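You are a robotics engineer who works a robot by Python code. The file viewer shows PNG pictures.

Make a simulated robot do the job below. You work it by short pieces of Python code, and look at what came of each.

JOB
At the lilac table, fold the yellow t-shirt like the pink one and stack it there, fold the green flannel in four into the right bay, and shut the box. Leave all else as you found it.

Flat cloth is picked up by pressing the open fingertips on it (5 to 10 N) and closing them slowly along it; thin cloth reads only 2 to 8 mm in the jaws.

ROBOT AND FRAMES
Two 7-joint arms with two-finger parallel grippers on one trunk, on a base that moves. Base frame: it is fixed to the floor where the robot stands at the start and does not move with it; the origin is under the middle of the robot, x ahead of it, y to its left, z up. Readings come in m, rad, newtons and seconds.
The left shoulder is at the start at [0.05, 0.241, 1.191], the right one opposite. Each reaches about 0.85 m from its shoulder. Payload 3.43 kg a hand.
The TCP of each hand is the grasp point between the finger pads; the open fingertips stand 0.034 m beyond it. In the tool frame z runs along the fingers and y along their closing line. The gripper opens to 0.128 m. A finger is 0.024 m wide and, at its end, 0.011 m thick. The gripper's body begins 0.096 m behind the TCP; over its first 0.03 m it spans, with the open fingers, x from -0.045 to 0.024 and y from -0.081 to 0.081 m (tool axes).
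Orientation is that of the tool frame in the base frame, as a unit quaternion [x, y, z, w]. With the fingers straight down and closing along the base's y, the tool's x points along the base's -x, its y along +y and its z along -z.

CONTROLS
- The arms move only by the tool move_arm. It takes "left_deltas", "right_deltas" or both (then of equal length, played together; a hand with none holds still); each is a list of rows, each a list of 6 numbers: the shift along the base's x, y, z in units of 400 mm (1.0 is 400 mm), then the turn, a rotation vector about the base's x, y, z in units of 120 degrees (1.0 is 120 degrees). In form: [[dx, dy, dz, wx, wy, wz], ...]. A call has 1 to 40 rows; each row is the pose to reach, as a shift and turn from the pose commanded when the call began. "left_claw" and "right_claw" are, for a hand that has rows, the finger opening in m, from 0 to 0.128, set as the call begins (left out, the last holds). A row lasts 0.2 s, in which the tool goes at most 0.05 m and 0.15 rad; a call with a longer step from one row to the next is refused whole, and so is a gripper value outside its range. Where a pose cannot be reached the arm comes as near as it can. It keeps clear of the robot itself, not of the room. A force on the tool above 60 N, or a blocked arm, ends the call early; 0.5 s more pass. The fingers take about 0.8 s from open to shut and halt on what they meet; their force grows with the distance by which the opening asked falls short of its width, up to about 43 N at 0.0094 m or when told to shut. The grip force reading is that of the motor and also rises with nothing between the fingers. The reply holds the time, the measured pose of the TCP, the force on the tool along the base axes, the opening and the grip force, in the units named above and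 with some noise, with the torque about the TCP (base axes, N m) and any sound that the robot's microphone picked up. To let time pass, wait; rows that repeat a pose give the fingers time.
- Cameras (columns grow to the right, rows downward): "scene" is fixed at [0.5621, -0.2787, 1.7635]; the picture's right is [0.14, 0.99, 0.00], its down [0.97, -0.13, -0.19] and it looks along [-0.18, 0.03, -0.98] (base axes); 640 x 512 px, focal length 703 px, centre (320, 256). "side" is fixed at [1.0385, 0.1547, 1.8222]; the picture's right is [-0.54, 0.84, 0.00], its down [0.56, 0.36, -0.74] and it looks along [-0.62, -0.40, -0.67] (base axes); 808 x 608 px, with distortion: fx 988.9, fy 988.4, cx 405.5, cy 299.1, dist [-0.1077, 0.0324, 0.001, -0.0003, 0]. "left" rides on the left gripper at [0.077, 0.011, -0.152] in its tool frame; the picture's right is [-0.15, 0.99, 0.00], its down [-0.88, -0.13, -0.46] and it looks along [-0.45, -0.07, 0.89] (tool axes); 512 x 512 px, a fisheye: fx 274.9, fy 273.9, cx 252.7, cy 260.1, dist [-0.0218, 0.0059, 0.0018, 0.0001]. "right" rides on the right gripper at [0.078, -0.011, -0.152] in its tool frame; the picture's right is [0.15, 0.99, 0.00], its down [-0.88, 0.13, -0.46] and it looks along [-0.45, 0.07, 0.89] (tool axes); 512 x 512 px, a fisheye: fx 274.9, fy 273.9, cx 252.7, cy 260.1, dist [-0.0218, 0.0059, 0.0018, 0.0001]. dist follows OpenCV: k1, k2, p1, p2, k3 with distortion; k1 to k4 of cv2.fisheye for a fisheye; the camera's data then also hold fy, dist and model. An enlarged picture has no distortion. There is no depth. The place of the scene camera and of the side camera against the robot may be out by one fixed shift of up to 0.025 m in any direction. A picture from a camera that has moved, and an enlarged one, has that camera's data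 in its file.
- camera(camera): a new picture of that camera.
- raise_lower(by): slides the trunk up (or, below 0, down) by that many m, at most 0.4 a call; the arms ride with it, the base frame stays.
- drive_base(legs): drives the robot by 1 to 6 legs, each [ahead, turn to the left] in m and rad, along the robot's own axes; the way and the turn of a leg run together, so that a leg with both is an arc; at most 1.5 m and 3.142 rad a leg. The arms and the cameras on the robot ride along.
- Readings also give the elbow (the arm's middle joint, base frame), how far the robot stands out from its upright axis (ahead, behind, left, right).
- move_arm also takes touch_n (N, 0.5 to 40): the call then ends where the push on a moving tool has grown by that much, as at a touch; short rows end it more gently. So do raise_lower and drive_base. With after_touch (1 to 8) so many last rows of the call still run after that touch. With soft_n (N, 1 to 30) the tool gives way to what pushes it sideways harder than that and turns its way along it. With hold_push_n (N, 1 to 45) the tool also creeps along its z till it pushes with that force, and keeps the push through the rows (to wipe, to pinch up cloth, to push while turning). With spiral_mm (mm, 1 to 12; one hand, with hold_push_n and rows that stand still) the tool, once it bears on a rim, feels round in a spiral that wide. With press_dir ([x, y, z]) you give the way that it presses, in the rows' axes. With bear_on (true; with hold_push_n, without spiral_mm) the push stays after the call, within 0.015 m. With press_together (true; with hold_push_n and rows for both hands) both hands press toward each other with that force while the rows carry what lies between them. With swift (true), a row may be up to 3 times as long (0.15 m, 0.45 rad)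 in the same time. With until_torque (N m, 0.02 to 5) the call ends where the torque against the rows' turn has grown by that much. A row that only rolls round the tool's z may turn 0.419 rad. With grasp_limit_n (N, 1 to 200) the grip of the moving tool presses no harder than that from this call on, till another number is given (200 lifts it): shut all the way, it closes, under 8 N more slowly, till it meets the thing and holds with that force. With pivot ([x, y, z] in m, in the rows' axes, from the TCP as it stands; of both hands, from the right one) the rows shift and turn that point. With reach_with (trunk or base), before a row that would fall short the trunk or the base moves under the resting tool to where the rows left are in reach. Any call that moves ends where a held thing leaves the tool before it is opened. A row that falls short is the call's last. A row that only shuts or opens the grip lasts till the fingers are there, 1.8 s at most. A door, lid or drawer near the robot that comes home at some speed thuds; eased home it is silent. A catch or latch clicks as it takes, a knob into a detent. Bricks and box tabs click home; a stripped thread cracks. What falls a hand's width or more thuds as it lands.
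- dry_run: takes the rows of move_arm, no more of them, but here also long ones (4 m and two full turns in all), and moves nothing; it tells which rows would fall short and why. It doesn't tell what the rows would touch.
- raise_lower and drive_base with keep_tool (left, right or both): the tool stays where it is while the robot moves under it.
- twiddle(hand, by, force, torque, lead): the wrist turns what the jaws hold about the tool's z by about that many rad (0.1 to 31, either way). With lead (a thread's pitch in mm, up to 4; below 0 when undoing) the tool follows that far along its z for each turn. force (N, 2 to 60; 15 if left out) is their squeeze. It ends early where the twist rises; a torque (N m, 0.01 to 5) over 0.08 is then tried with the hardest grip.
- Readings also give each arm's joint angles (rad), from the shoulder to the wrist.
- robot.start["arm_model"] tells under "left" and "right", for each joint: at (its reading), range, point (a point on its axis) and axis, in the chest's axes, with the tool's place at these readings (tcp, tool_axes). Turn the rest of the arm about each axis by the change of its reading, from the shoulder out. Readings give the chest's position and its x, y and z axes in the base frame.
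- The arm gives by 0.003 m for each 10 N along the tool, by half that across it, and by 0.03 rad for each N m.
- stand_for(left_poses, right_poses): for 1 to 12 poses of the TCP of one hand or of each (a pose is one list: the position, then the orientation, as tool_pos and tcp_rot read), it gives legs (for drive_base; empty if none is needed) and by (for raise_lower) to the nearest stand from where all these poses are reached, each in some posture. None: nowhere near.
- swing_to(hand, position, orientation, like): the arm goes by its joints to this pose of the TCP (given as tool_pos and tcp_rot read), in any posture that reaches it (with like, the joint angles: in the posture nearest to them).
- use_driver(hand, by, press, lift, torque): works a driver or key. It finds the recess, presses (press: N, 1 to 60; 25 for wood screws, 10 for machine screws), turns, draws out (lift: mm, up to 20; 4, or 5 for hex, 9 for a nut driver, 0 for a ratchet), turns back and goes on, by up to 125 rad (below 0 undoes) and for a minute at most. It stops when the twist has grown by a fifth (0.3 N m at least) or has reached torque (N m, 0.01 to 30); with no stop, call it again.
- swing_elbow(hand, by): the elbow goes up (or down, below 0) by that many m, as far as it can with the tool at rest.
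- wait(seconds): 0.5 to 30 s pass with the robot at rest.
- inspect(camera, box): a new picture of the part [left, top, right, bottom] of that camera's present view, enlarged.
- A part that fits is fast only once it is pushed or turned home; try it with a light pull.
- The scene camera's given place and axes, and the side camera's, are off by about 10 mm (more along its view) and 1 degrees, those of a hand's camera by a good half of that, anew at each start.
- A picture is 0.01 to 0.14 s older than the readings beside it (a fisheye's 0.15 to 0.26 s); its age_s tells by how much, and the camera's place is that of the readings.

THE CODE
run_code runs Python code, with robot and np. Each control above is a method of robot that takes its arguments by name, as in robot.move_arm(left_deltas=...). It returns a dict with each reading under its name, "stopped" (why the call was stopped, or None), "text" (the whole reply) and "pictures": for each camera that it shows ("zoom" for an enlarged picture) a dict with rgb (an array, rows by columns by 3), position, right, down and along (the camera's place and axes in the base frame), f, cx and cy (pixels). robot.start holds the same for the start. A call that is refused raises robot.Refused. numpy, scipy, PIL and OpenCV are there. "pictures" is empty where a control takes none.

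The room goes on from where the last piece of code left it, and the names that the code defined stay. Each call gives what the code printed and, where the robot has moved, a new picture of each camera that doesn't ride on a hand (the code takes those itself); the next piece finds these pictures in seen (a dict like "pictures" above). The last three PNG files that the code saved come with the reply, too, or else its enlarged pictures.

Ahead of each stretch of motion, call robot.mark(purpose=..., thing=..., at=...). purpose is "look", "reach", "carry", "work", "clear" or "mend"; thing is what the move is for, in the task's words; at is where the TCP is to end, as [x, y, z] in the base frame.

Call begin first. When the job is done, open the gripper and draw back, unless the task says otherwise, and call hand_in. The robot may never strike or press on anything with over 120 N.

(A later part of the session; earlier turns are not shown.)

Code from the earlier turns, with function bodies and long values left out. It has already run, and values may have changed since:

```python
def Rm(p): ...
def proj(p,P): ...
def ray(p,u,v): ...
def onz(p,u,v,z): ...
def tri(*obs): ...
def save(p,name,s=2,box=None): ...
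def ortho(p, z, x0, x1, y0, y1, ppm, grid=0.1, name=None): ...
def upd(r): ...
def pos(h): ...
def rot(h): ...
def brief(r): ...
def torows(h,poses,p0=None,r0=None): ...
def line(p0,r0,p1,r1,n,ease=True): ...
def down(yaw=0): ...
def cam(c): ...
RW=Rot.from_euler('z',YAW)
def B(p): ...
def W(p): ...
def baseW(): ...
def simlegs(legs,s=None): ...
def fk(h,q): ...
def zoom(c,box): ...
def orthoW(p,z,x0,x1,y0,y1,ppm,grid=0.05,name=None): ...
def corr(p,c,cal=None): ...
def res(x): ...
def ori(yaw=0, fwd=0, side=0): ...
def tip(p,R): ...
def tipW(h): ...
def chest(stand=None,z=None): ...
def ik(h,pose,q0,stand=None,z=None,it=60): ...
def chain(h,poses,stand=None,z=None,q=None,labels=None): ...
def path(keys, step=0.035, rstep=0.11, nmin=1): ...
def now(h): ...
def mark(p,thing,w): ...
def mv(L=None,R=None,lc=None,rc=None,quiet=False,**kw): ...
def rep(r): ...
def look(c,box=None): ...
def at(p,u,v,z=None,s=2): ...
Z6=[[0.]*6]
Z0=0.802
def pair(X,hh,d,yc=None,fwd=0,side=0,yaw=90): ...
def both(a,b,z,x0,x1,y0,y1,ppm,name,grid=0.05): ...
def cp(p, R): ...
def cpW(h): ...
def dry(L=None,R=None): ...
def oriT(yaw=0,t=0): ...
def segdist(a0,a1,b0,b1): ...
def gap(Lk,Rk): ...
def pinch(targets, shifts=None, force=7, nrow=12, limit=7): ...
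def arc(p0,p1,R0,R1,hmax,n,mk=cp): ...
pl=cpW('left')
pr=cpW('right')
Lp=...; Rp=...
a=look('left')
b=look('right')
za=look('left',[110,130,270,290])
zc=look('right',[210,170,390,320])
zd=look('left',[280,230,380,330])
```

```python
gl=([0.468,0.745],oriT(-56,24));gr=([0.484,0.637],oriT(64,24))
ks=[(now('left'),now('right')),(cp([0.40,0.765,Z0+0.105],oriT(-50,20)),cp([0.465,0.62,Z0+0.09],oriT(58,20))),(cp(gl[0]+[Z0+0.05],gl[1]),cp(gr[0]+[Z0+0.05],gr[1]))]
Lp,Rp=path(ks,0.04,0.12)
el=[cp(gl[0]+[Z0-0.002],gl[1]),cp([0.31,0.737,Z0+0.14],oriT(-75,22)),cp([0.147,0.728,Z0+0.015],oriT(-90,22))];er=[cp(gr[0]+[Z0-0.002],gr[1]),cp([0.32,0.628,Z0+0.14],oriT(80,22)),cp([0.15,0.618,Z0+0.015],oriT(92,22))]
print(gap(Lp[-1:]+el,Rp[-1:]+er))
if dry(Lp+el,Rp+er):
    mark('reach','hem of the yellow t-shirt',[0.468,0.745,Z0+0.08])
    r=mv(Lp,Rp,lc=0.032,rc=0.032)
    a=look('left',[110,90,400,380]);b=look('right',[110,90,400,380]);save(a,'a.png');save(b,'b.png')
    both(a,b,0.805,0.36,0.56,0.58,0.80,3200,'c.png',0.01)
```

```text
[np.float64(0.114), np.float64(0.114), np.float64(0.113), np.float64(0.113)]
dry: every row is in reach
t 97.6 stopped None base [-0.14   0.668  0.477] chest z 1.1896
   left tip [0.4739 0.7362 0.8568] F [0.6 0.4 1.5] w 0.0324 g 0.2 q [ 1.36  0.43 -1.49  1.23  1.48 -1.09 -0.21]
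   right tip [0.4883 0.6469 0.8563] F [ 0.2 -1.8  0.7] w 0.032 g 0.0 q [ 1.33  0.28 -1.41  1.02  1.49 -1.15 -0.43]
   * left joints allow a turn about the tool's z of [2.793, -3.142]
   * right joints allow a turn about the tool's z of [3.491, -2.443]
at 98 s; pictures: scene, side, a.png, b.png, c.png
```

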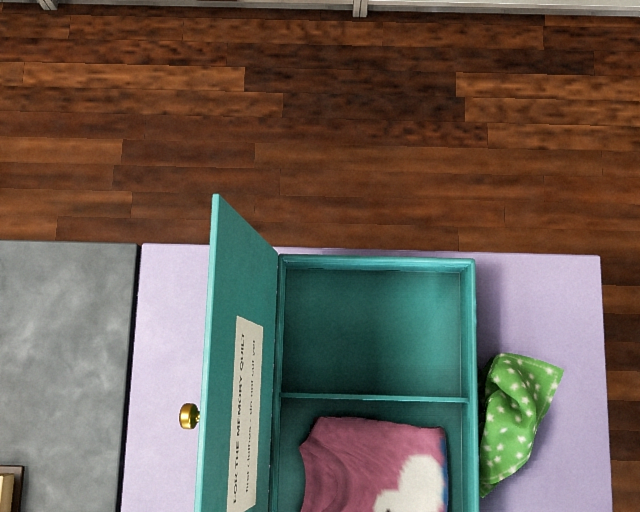

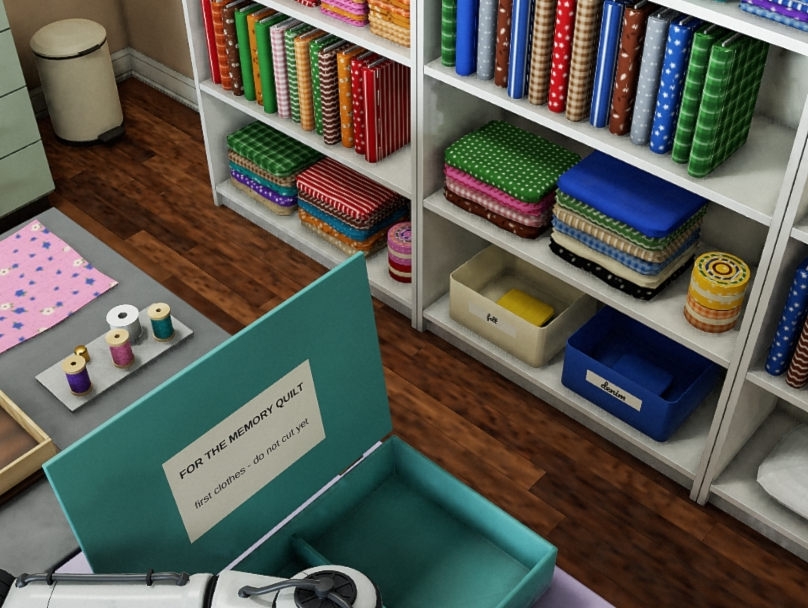

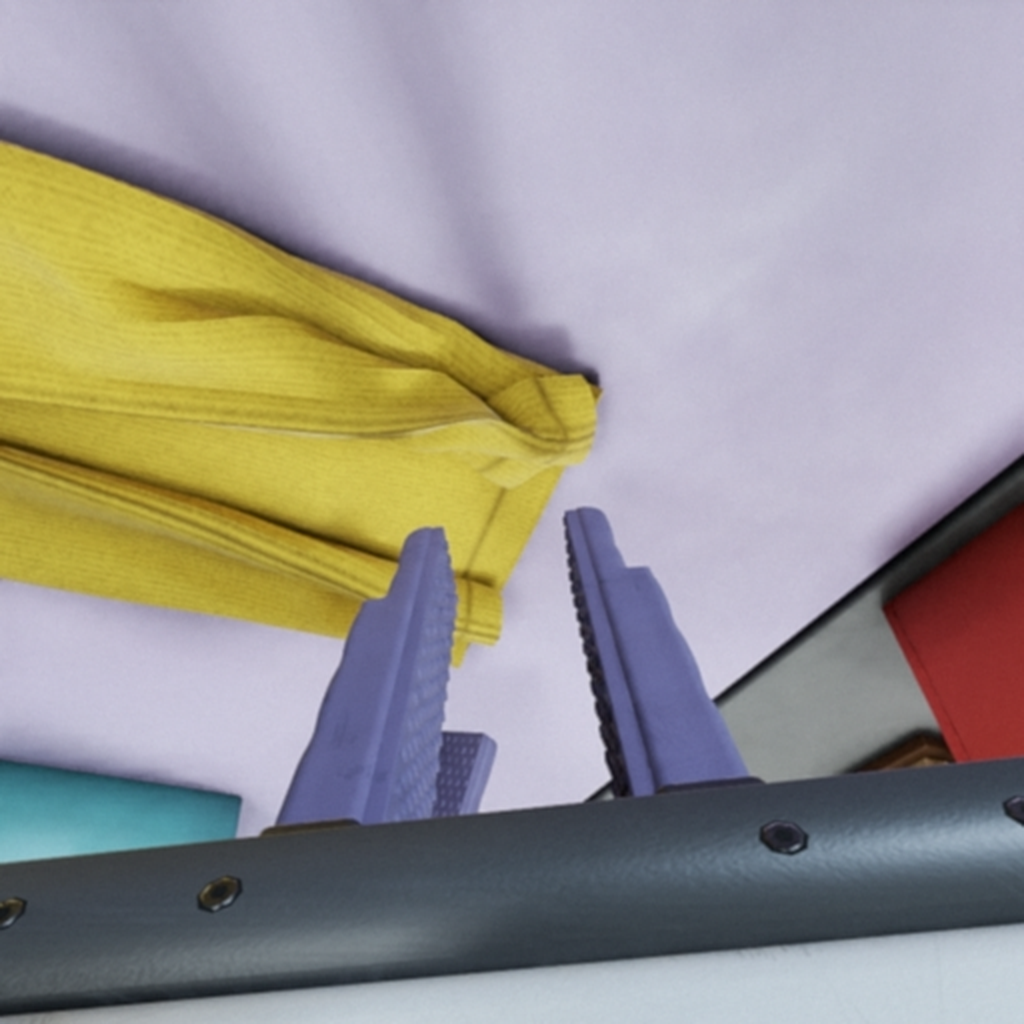

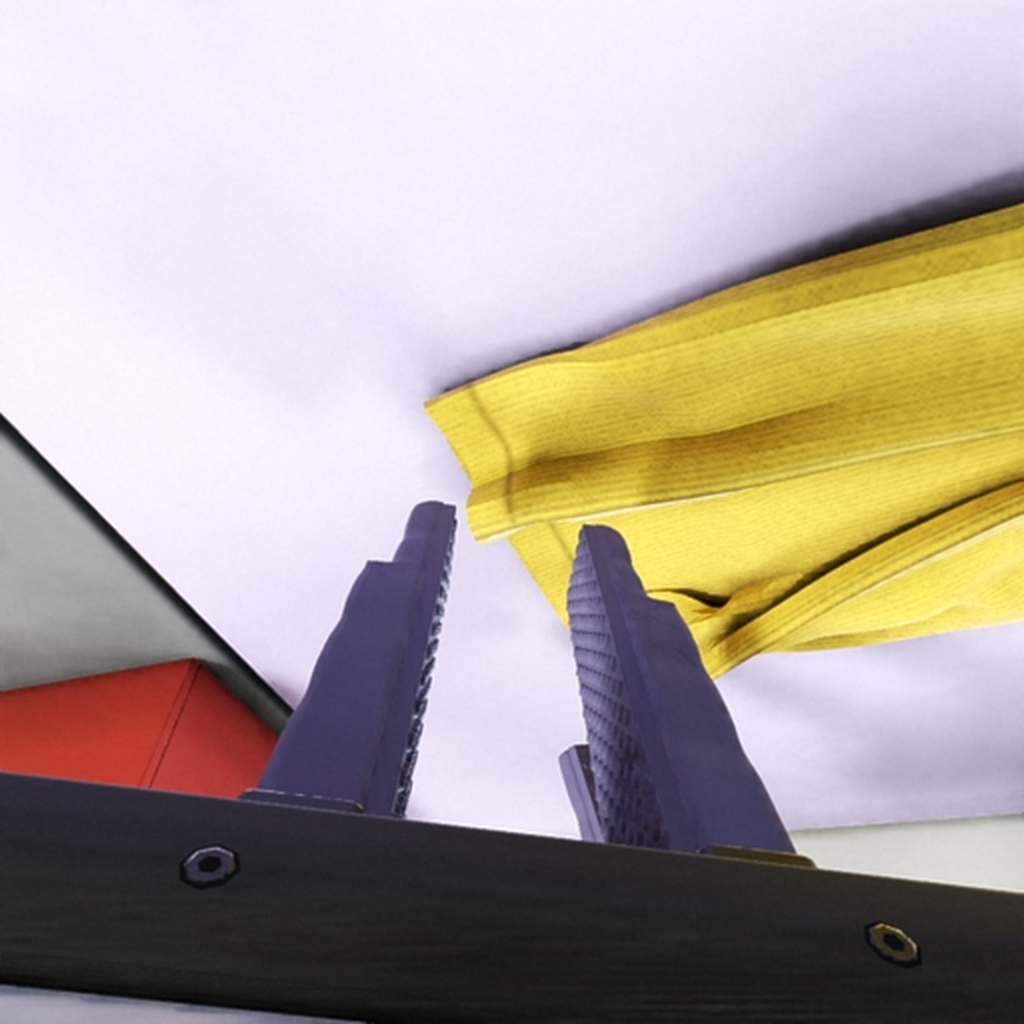

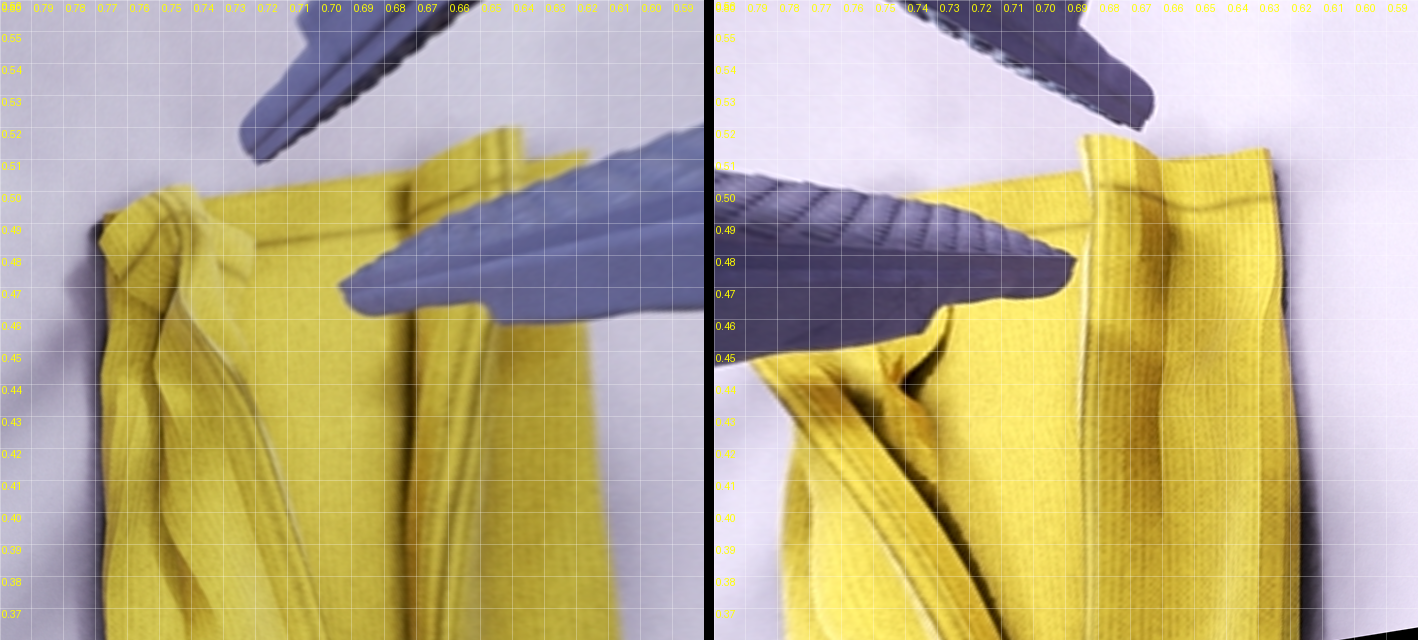

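```python
def pinch(targets,shifts=None,force=7,nrow=12,limit=7,nstill=4):
    a={};hs=list(targets)
    n=max(2,max(int(np.ceil(np.linalg.norm(t[0]-pos(h))/0.025))+1 for h,t in targets.items()))
    for h,t in targets.items(): a[h+'_deltas']=torows(h,line(*now(h),*t,n))
    r=upd(robot.move_arm(**a));assert r['stopped'] is None,r['stopped']
    r=upd(robot.move_arm(**{h+'_deltas':Z6*nstill for h in hs},hold_push_n=force,press_dir=[0,0,-1]))
    print('pressed',r['stopped'],{h:(np.round(cpW(h),4),r.get(h+'_force')) for h in hs})
    a={}
    for h in hs:
        s=RW.apply(shifts[h]) if shifts and h in shifts else np.zeros(3)
        a[h+'_deltas']=[list(map(float,np.r_[s*(i+1)/nrow/0.4,0,0,0])) for i in range(nrow)];a[h+'_claw']=0
    r=upd(robot.move_arm(**a,hold_push_n=force,press_dir=[0,0,-1],grasp_limit_n=limit));rep(r)
    print({h:np.round(cpW(h),4) for h in hs});return r
mark('reach','hem of the yellow t-shirt',[0.46,0.75,Z0+0.04])
r=pinch({'left':cp([0.466,0.751,Z0+0.010],oriT(-68,24)),'right':cp([0.486,0.642,Z0+0.005],oriT(66,24))},{'left':[-0.007,-0.002,0],'right':[-0.009,0.003,0]},nrow=10,nstill=5,force=8)
a=look('left',[150,150,350,350]);b=look('right',[160,150,360,350]);save(a,'a.png');save(b,'b.png')
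```

```text
pressed None {'left': (array([0.4652, 0.7509, 0.8056]), [0.4, -2.1, 5.6]), 'right': (array([0.4867, 0.6427, 0.8038]), [-2.2, 1.2, 7.8])}
t 105.1 stopped None base [-0.14   0.668  0.477] chest z 1.1892
   left tip [0.4648 0.7391 0.8097] F [1.8 1.6 8.4] w 0.002 g 24.2 q [ 1.27  0.41 -1.49  1.11  1.57 -1.04 -0.56]
   right tip [0.4842 0.6557 0.8088] F [ 4.4 -2.2  7.7] w 0.0031 g 9.1 q [ 1.24  0.24 -1.4   0.95  1.46 -1.07 -0.51]
   * left joints allow a turn about the tool's z of [2.443, -3.491]
   * right joints allow a turn about the tool's z of [3.491, -2.443]
{'left': array([0.4607, 0.7492, 0.8047]), 'right': array([0.4798, 0.6457, 0.8038])}
at 105 s; pictures: scene, side, a.png, b.png
```

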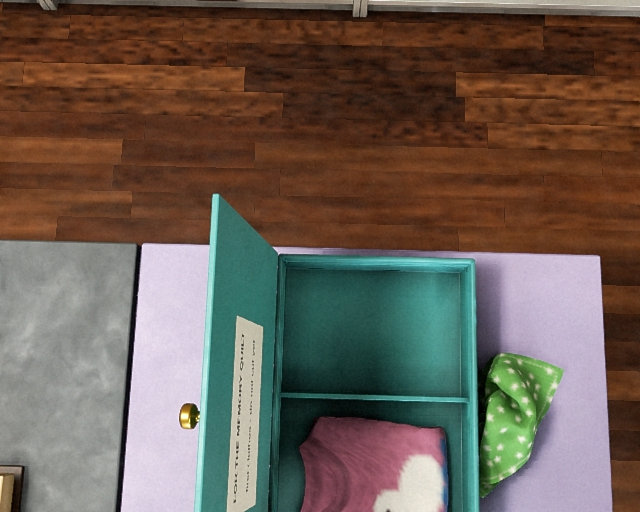

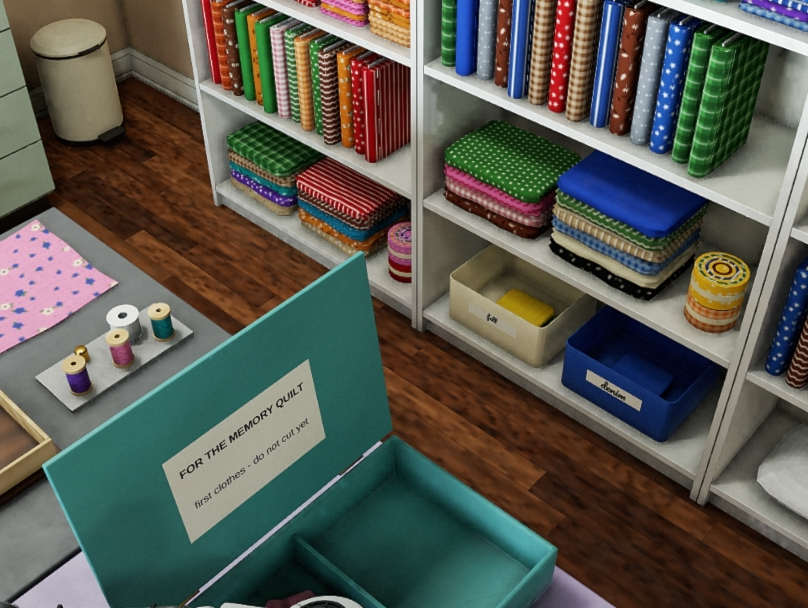

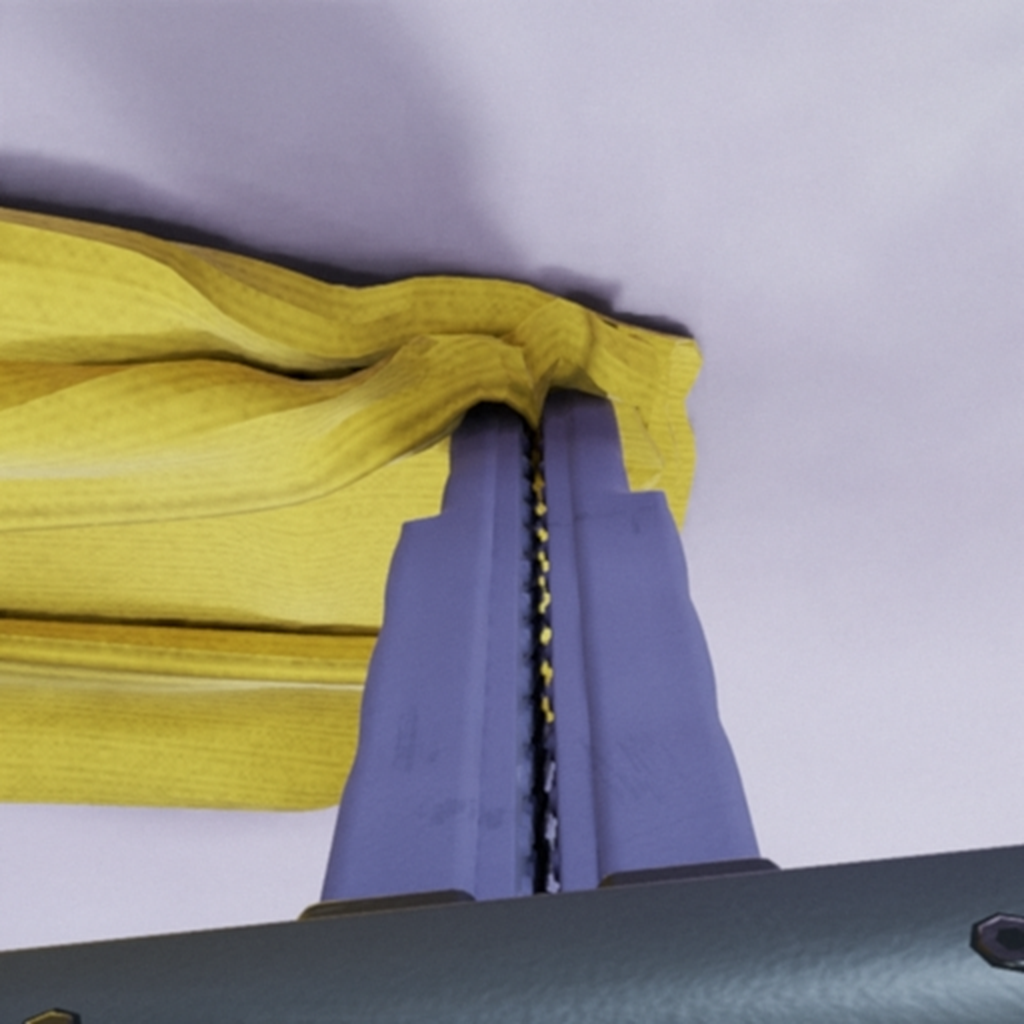

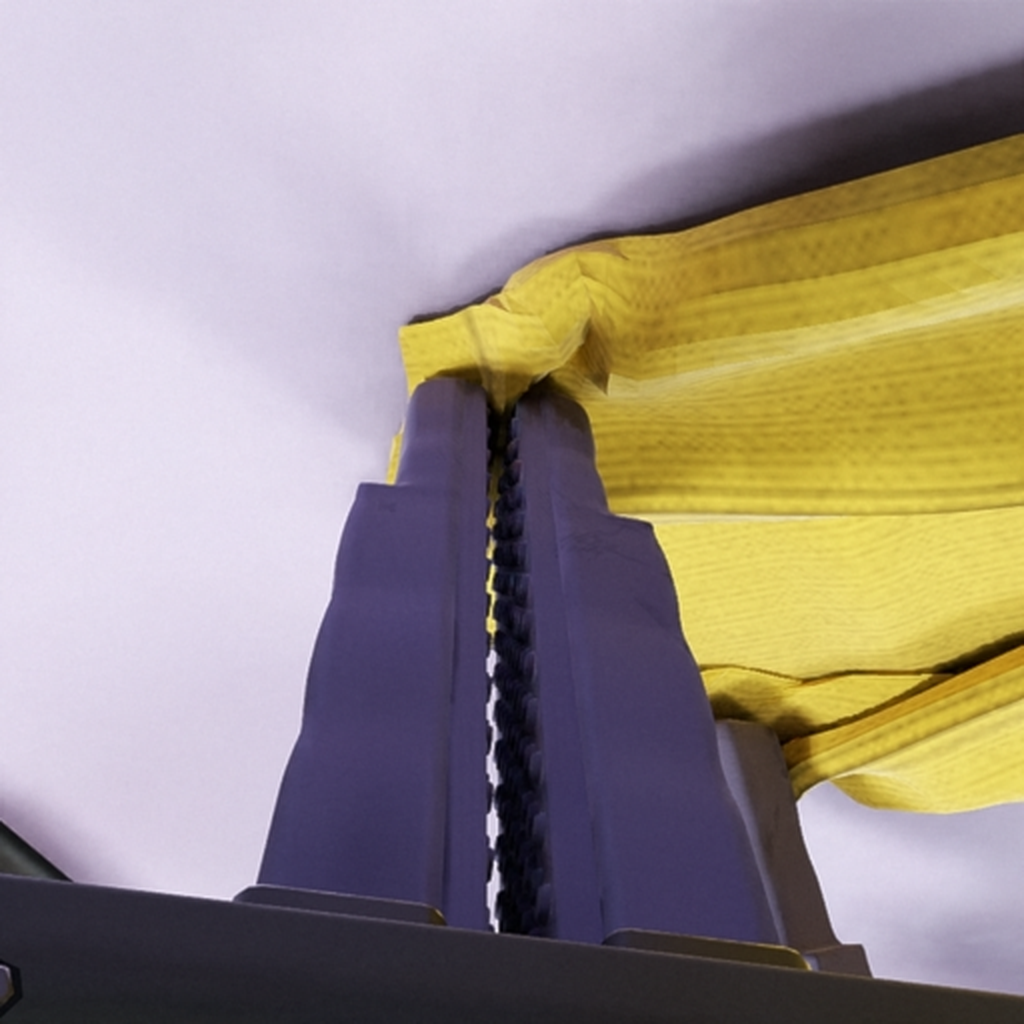

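```python
mark('work','lower half of the yellow t-shirt: fold up',[0.43,0.747,Z0+0.105])
pl=cpW('left');pr=cpW('right')
Lp,Rp=path([(now('left'),now('right')),(cp(pl+[-0.001,0,0.006],rot('left')),cp(pr+[-0.001,0,0.006],rot('right'))),(cp(pl+[-0.006,0,0.025],oriT(-69,24)),cp(pr+[-0.006,-0.001,0.025],oriT(68,24))),(cp(pl+[-0.028,-0.001,0.07],oriT(-72,23)),cp(pr+[-0.03,-0.003,0.07],oriT(72,23)))],0.02)
r=mv(Lp,Rp,lc=0,rc=0,grasp_limit_n=30)
a=look('left',[110,90,400,380]);b=look('right',[110,90,400,380]);save(a,'a.png');save(b,'b.png')
```

```text
t 106.8 stopped None base [-0.14   0.668  0.477] chest z 1.1892
   left tip [0.4339 0.7373 0.8756] F [ 2.4 -0.1  1.3] w 0.002 g 25.6 q [ 1.37  0.49 -1.46  1.31  1.58 -1.2  -0.49]
   right tip [0.451  0.6527 0.8726] F [ 0.3 -1.   0. ] w 0.0027 g 23.2 q [ 1.33  0.33 -1.37  1.16  1.5  -1.24 -0.48]
   * left joints allow a turn about the tool's z of [2.443, -3.491]
   * right joints allow a turn about the tool's z of [3.491, -2.443]
at 107 s; pictures: scene, side, a.png, b.png
```

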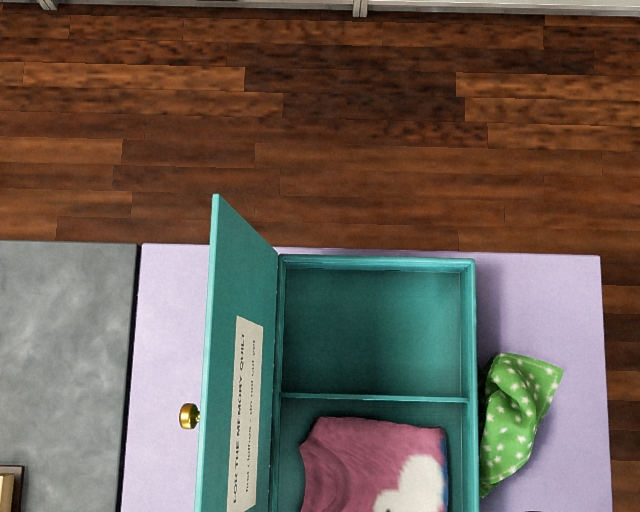

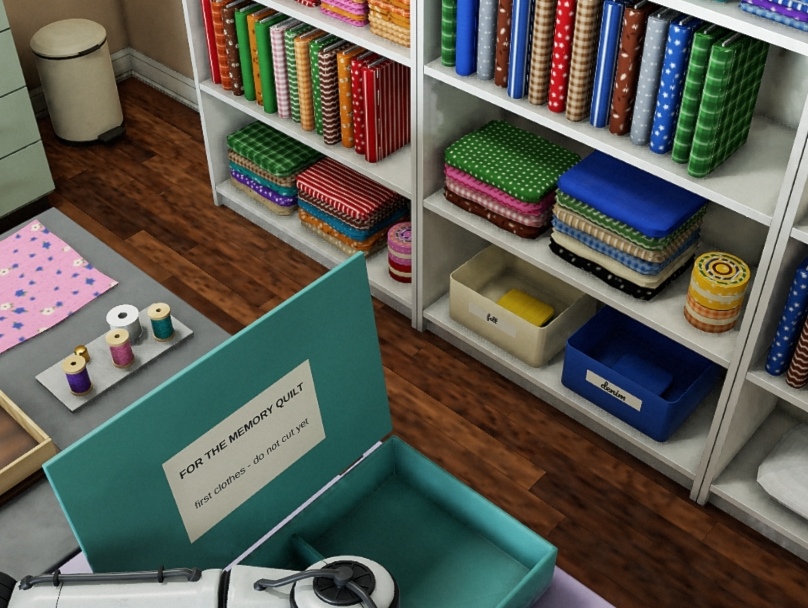

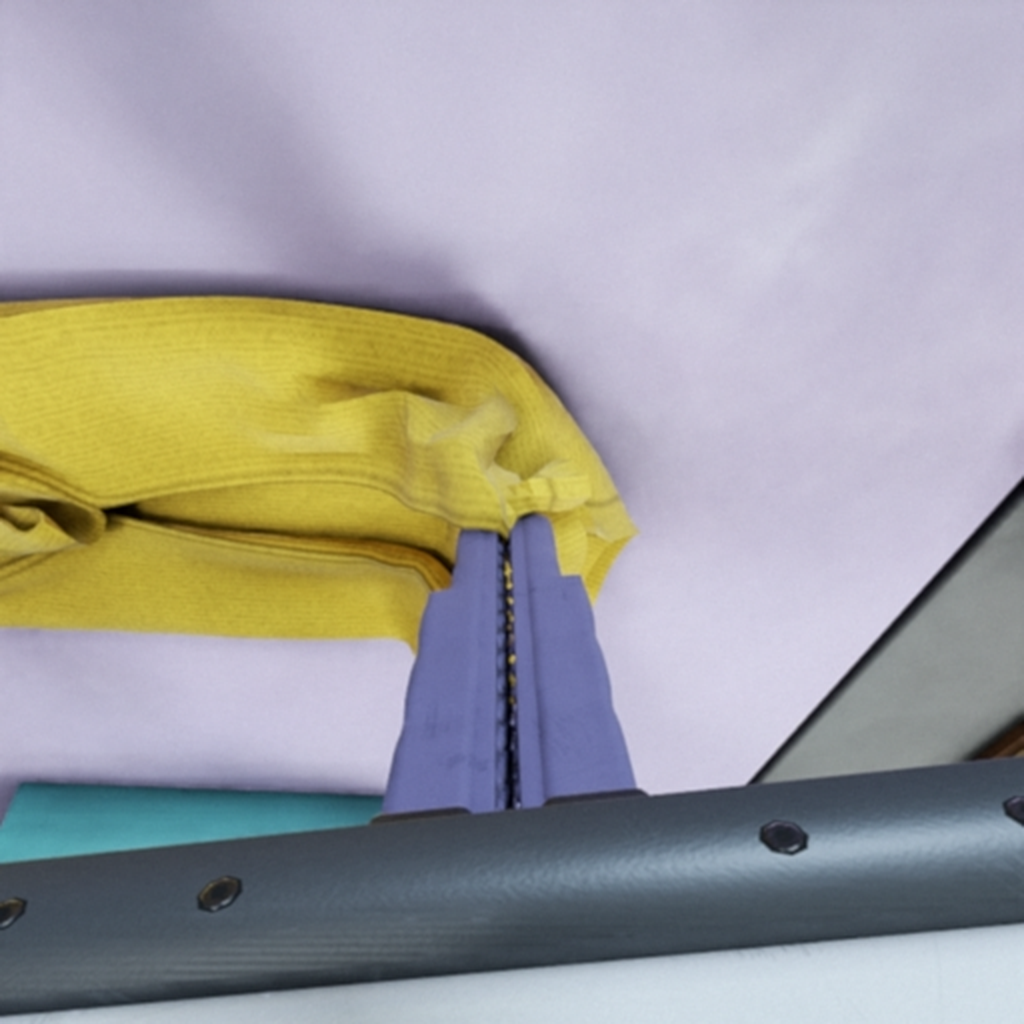

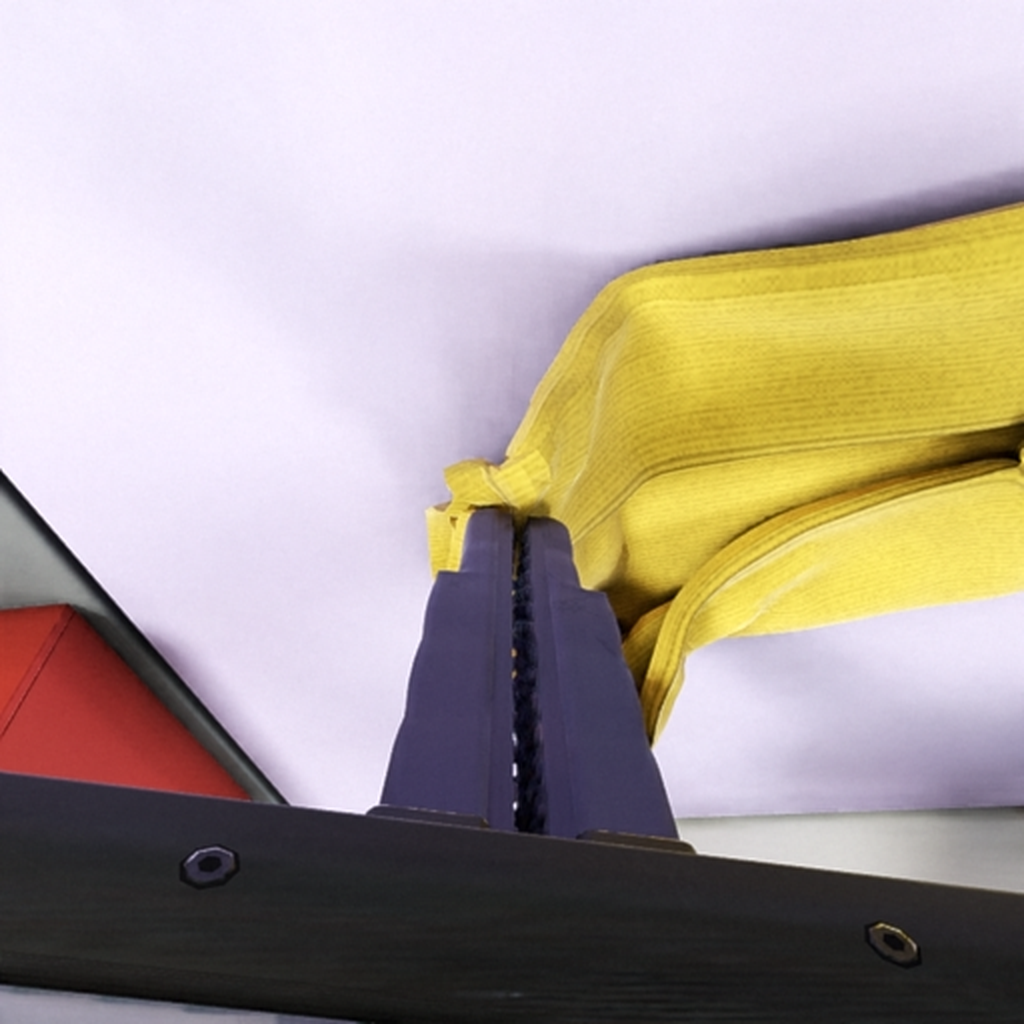

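```python
mark('work','lower half of the yellow t-shirt: fold up',[0.155,0.727,Z0+0.06])
def kk(X,hh,yl,yr,yaw,dx=0): return (cp([X-dx,yl,Z0+hh],oriT(-yaw,22)),cp([X+dx,yr,Z0+hh],oriT(yaw,22)))
ks=[(now('left'),now('right')),kk(0.40,0.112,0.745,0.641,76,0.007),kk(0.34,0.137,0.741,0.637,80,0.004),kk(0.28,0.135,0.737,0.633,84,0.002),kk(0.22,0.108,0.732,0.628,88),kk(0.18,0.07,0.729,0.625,90,-0.001),kk(0.16,0.04,0.728,0.624,90,-0.002),kk(0.153,0.026,0.727,0.623,90,-0.002)]
Lp,Rp=path(ks,0.024)
if dry(Lp,Rp): r=mv(Lp,Rp)
a=look('left');b=look('right');save(a,'a.png');save(b,'b.png');both(a,b,0.81,0.05,0.40,0.52,0.84,2200,'c.png',0.02)
```

```text
dry: every row is in reach
t 111.5 stopped None base [-0.14   0.668  0.477] chest z 1.1898
   left tip [0.1555 0.7161 0.832 ] F [1.8 0.5 1.3] w 0.002 g 25.4 q [ 1.23  0.78 -1.64  2.29  1.2  -1.12 -0.05]
   right tip [0.1507 0.6343 0.8325] F [ 1.2 -0.3  0.5] w 0.0027 g 22.7 q [ 1.12  0.75 -1.54  2.31  1.15 -1.2  -0.02]
   * left joints allow a turn about the tool's z of [3.491, -3.142]
   * right joints allow a turn about the tool's z of [3.491, -3.491]
at 113 s; pictures: scene, side, a.png, b.png, c.png
```

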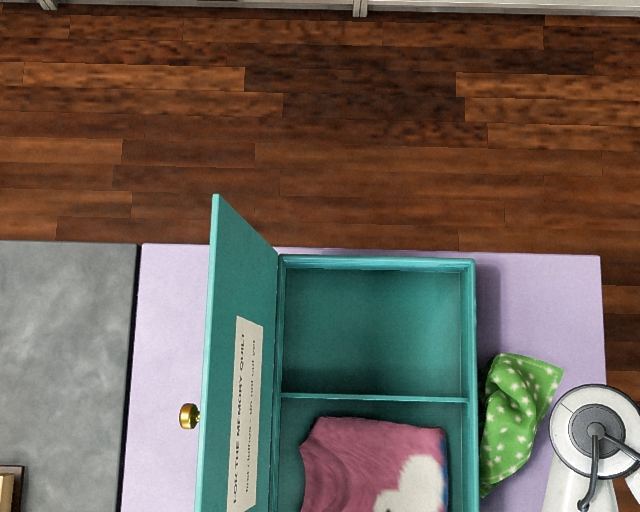

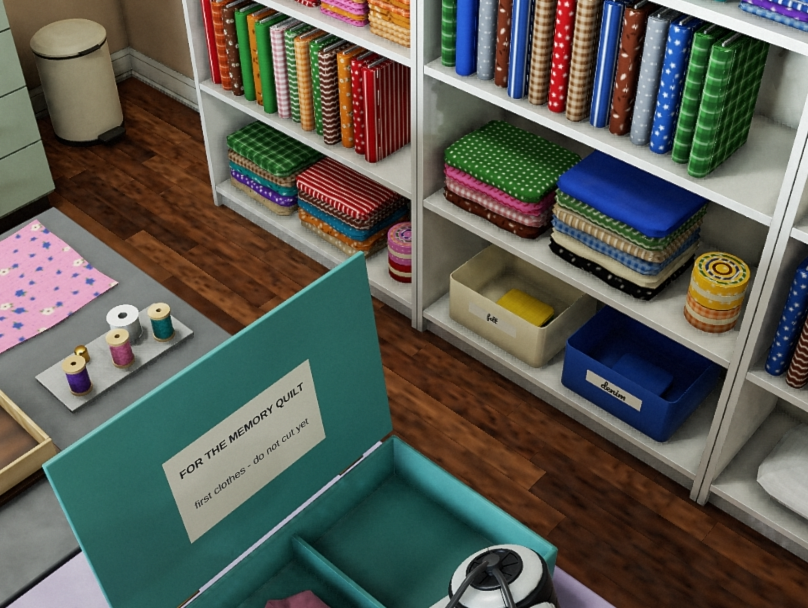

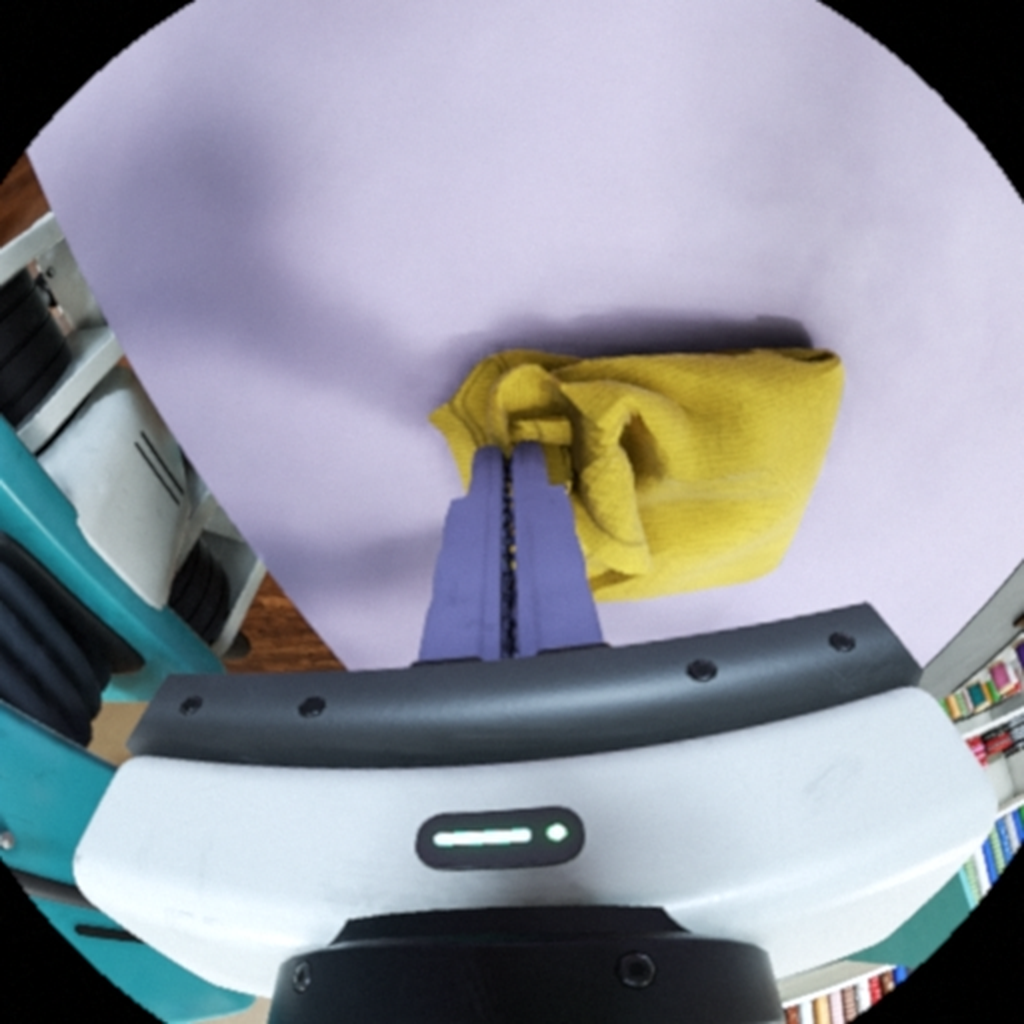

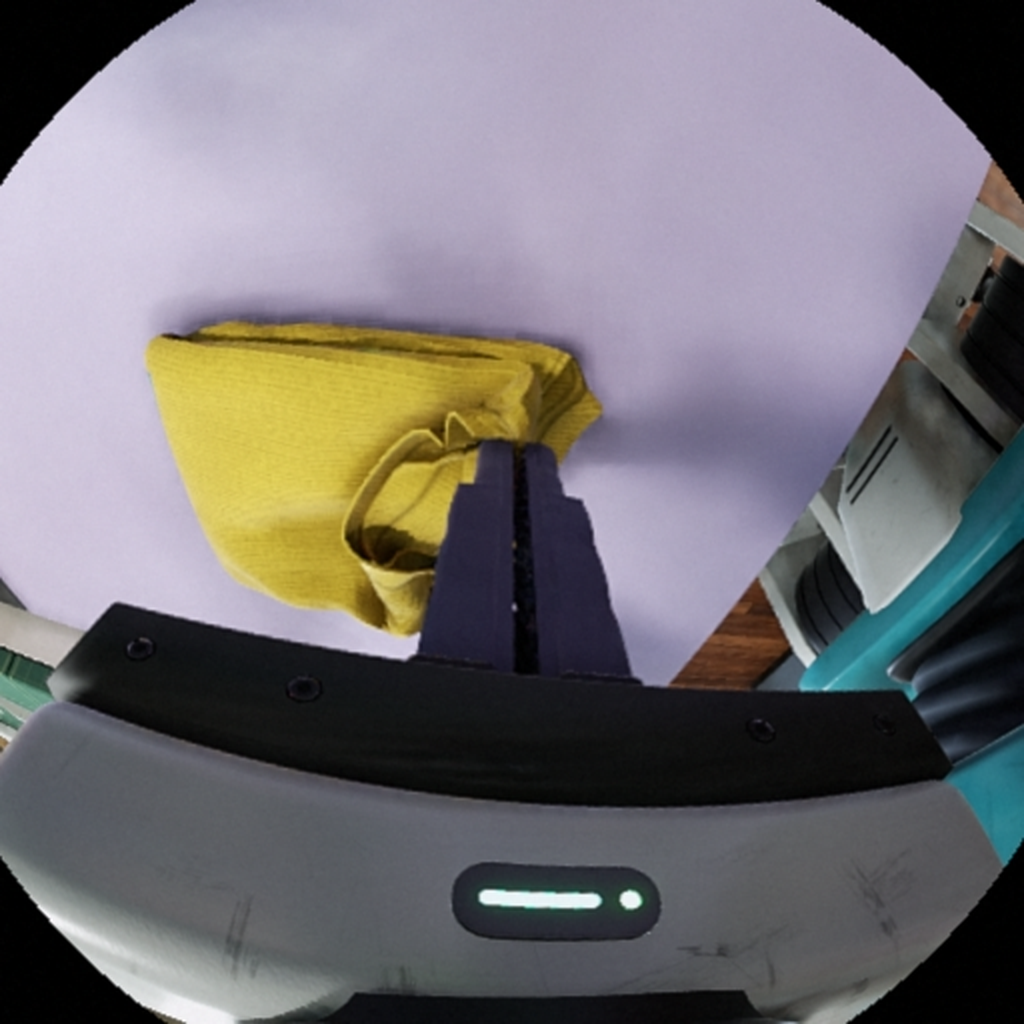

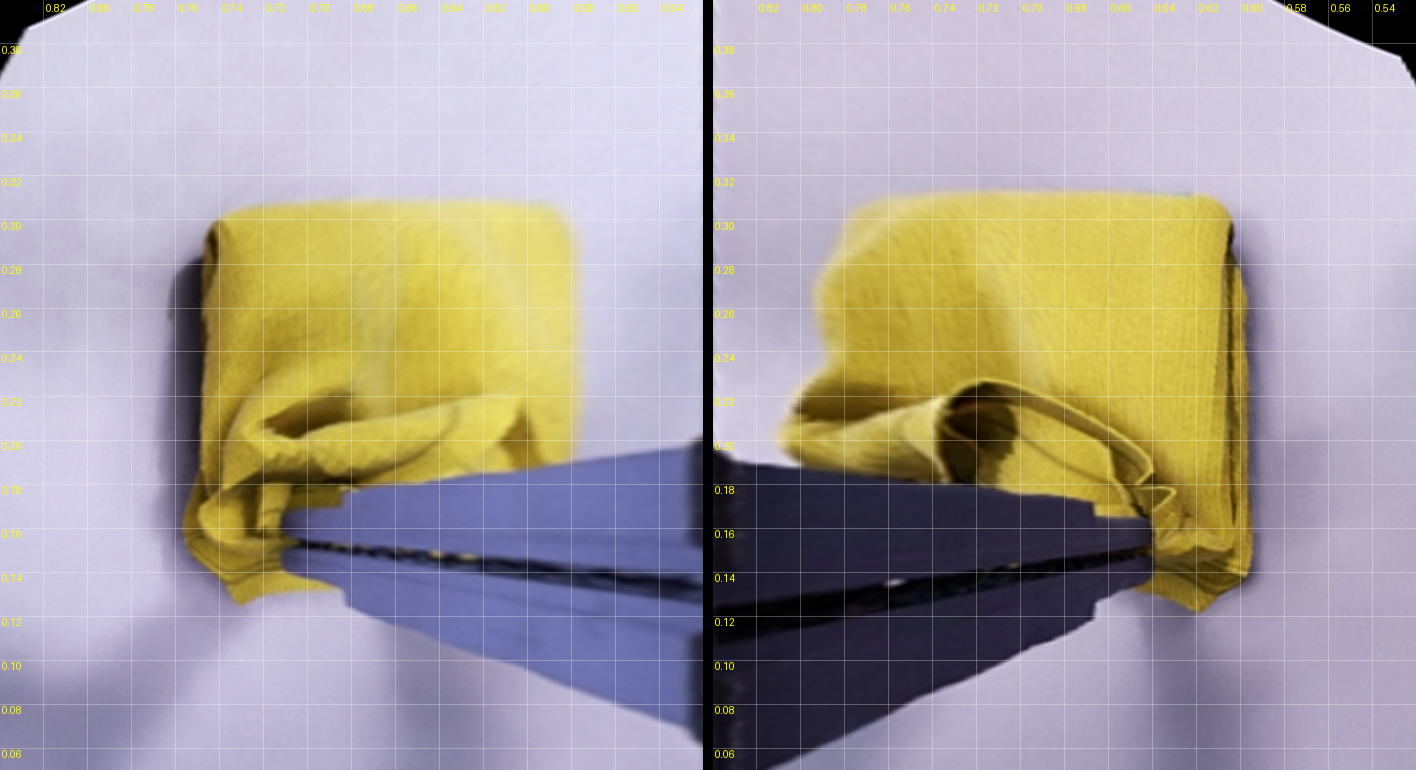

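```python
mark('clear','yellow t-shirt',[0.17,0.745,Z0+0.14])
ks=[(now('left'),now('right')),kk(0.150,0.022,0.727,0.623,90,-0.002),kk(0.145,0.021,0.727,0.623,90,-0.002),kk(0.138,0.022,0.727,0.623,90,-0.002),kk(0.132,0.035,0.73,0.62,90),kk(0.14,0.07,0.738,0.612,90),kk(0.18,0.11,0.75,0.60,90)]
Lp,Rp=path(ks,0.03)
if dry(Lp,Rp): r=mv(Lp,Rp,lc=0.04,rc=0.04)
a=look('left',[170,90,400,320]);b=look('right',[110,90,340,320]);save(a,'a.png');save(b,'b.png');both(a,b,0.815,0.05,0.40,0.52,0.84,2200,'c.png',0.02)
```

```text
dry: every row is in reach
t 116.5 stopped None base [-0.14   0.668  0.477] chest z 1.1897
   left tip [0.1797 0.7387 0.9162] F [ 1.2 -0.4  1.6] w 0.0402 g 0.0 q [ 1.41  0.86 -1.49  2.31  1.52 -1.23 -0.14]
   right tip [0.1805 0.6111 0.9166] F [-0.7  0.9 -1.3] w 0.0398 g 0.0 q [ 1.31  0.83 -1.38  2.3   1.49 -1.3  -0.12]
   * left joints allow a turn about the tool's z of [2.793, -3.142]
   * right joints allow a turn about the tool's z of [3.142, -2.793]
at 117 s; pictures: scene, side, a.png, b.png, c.png
```

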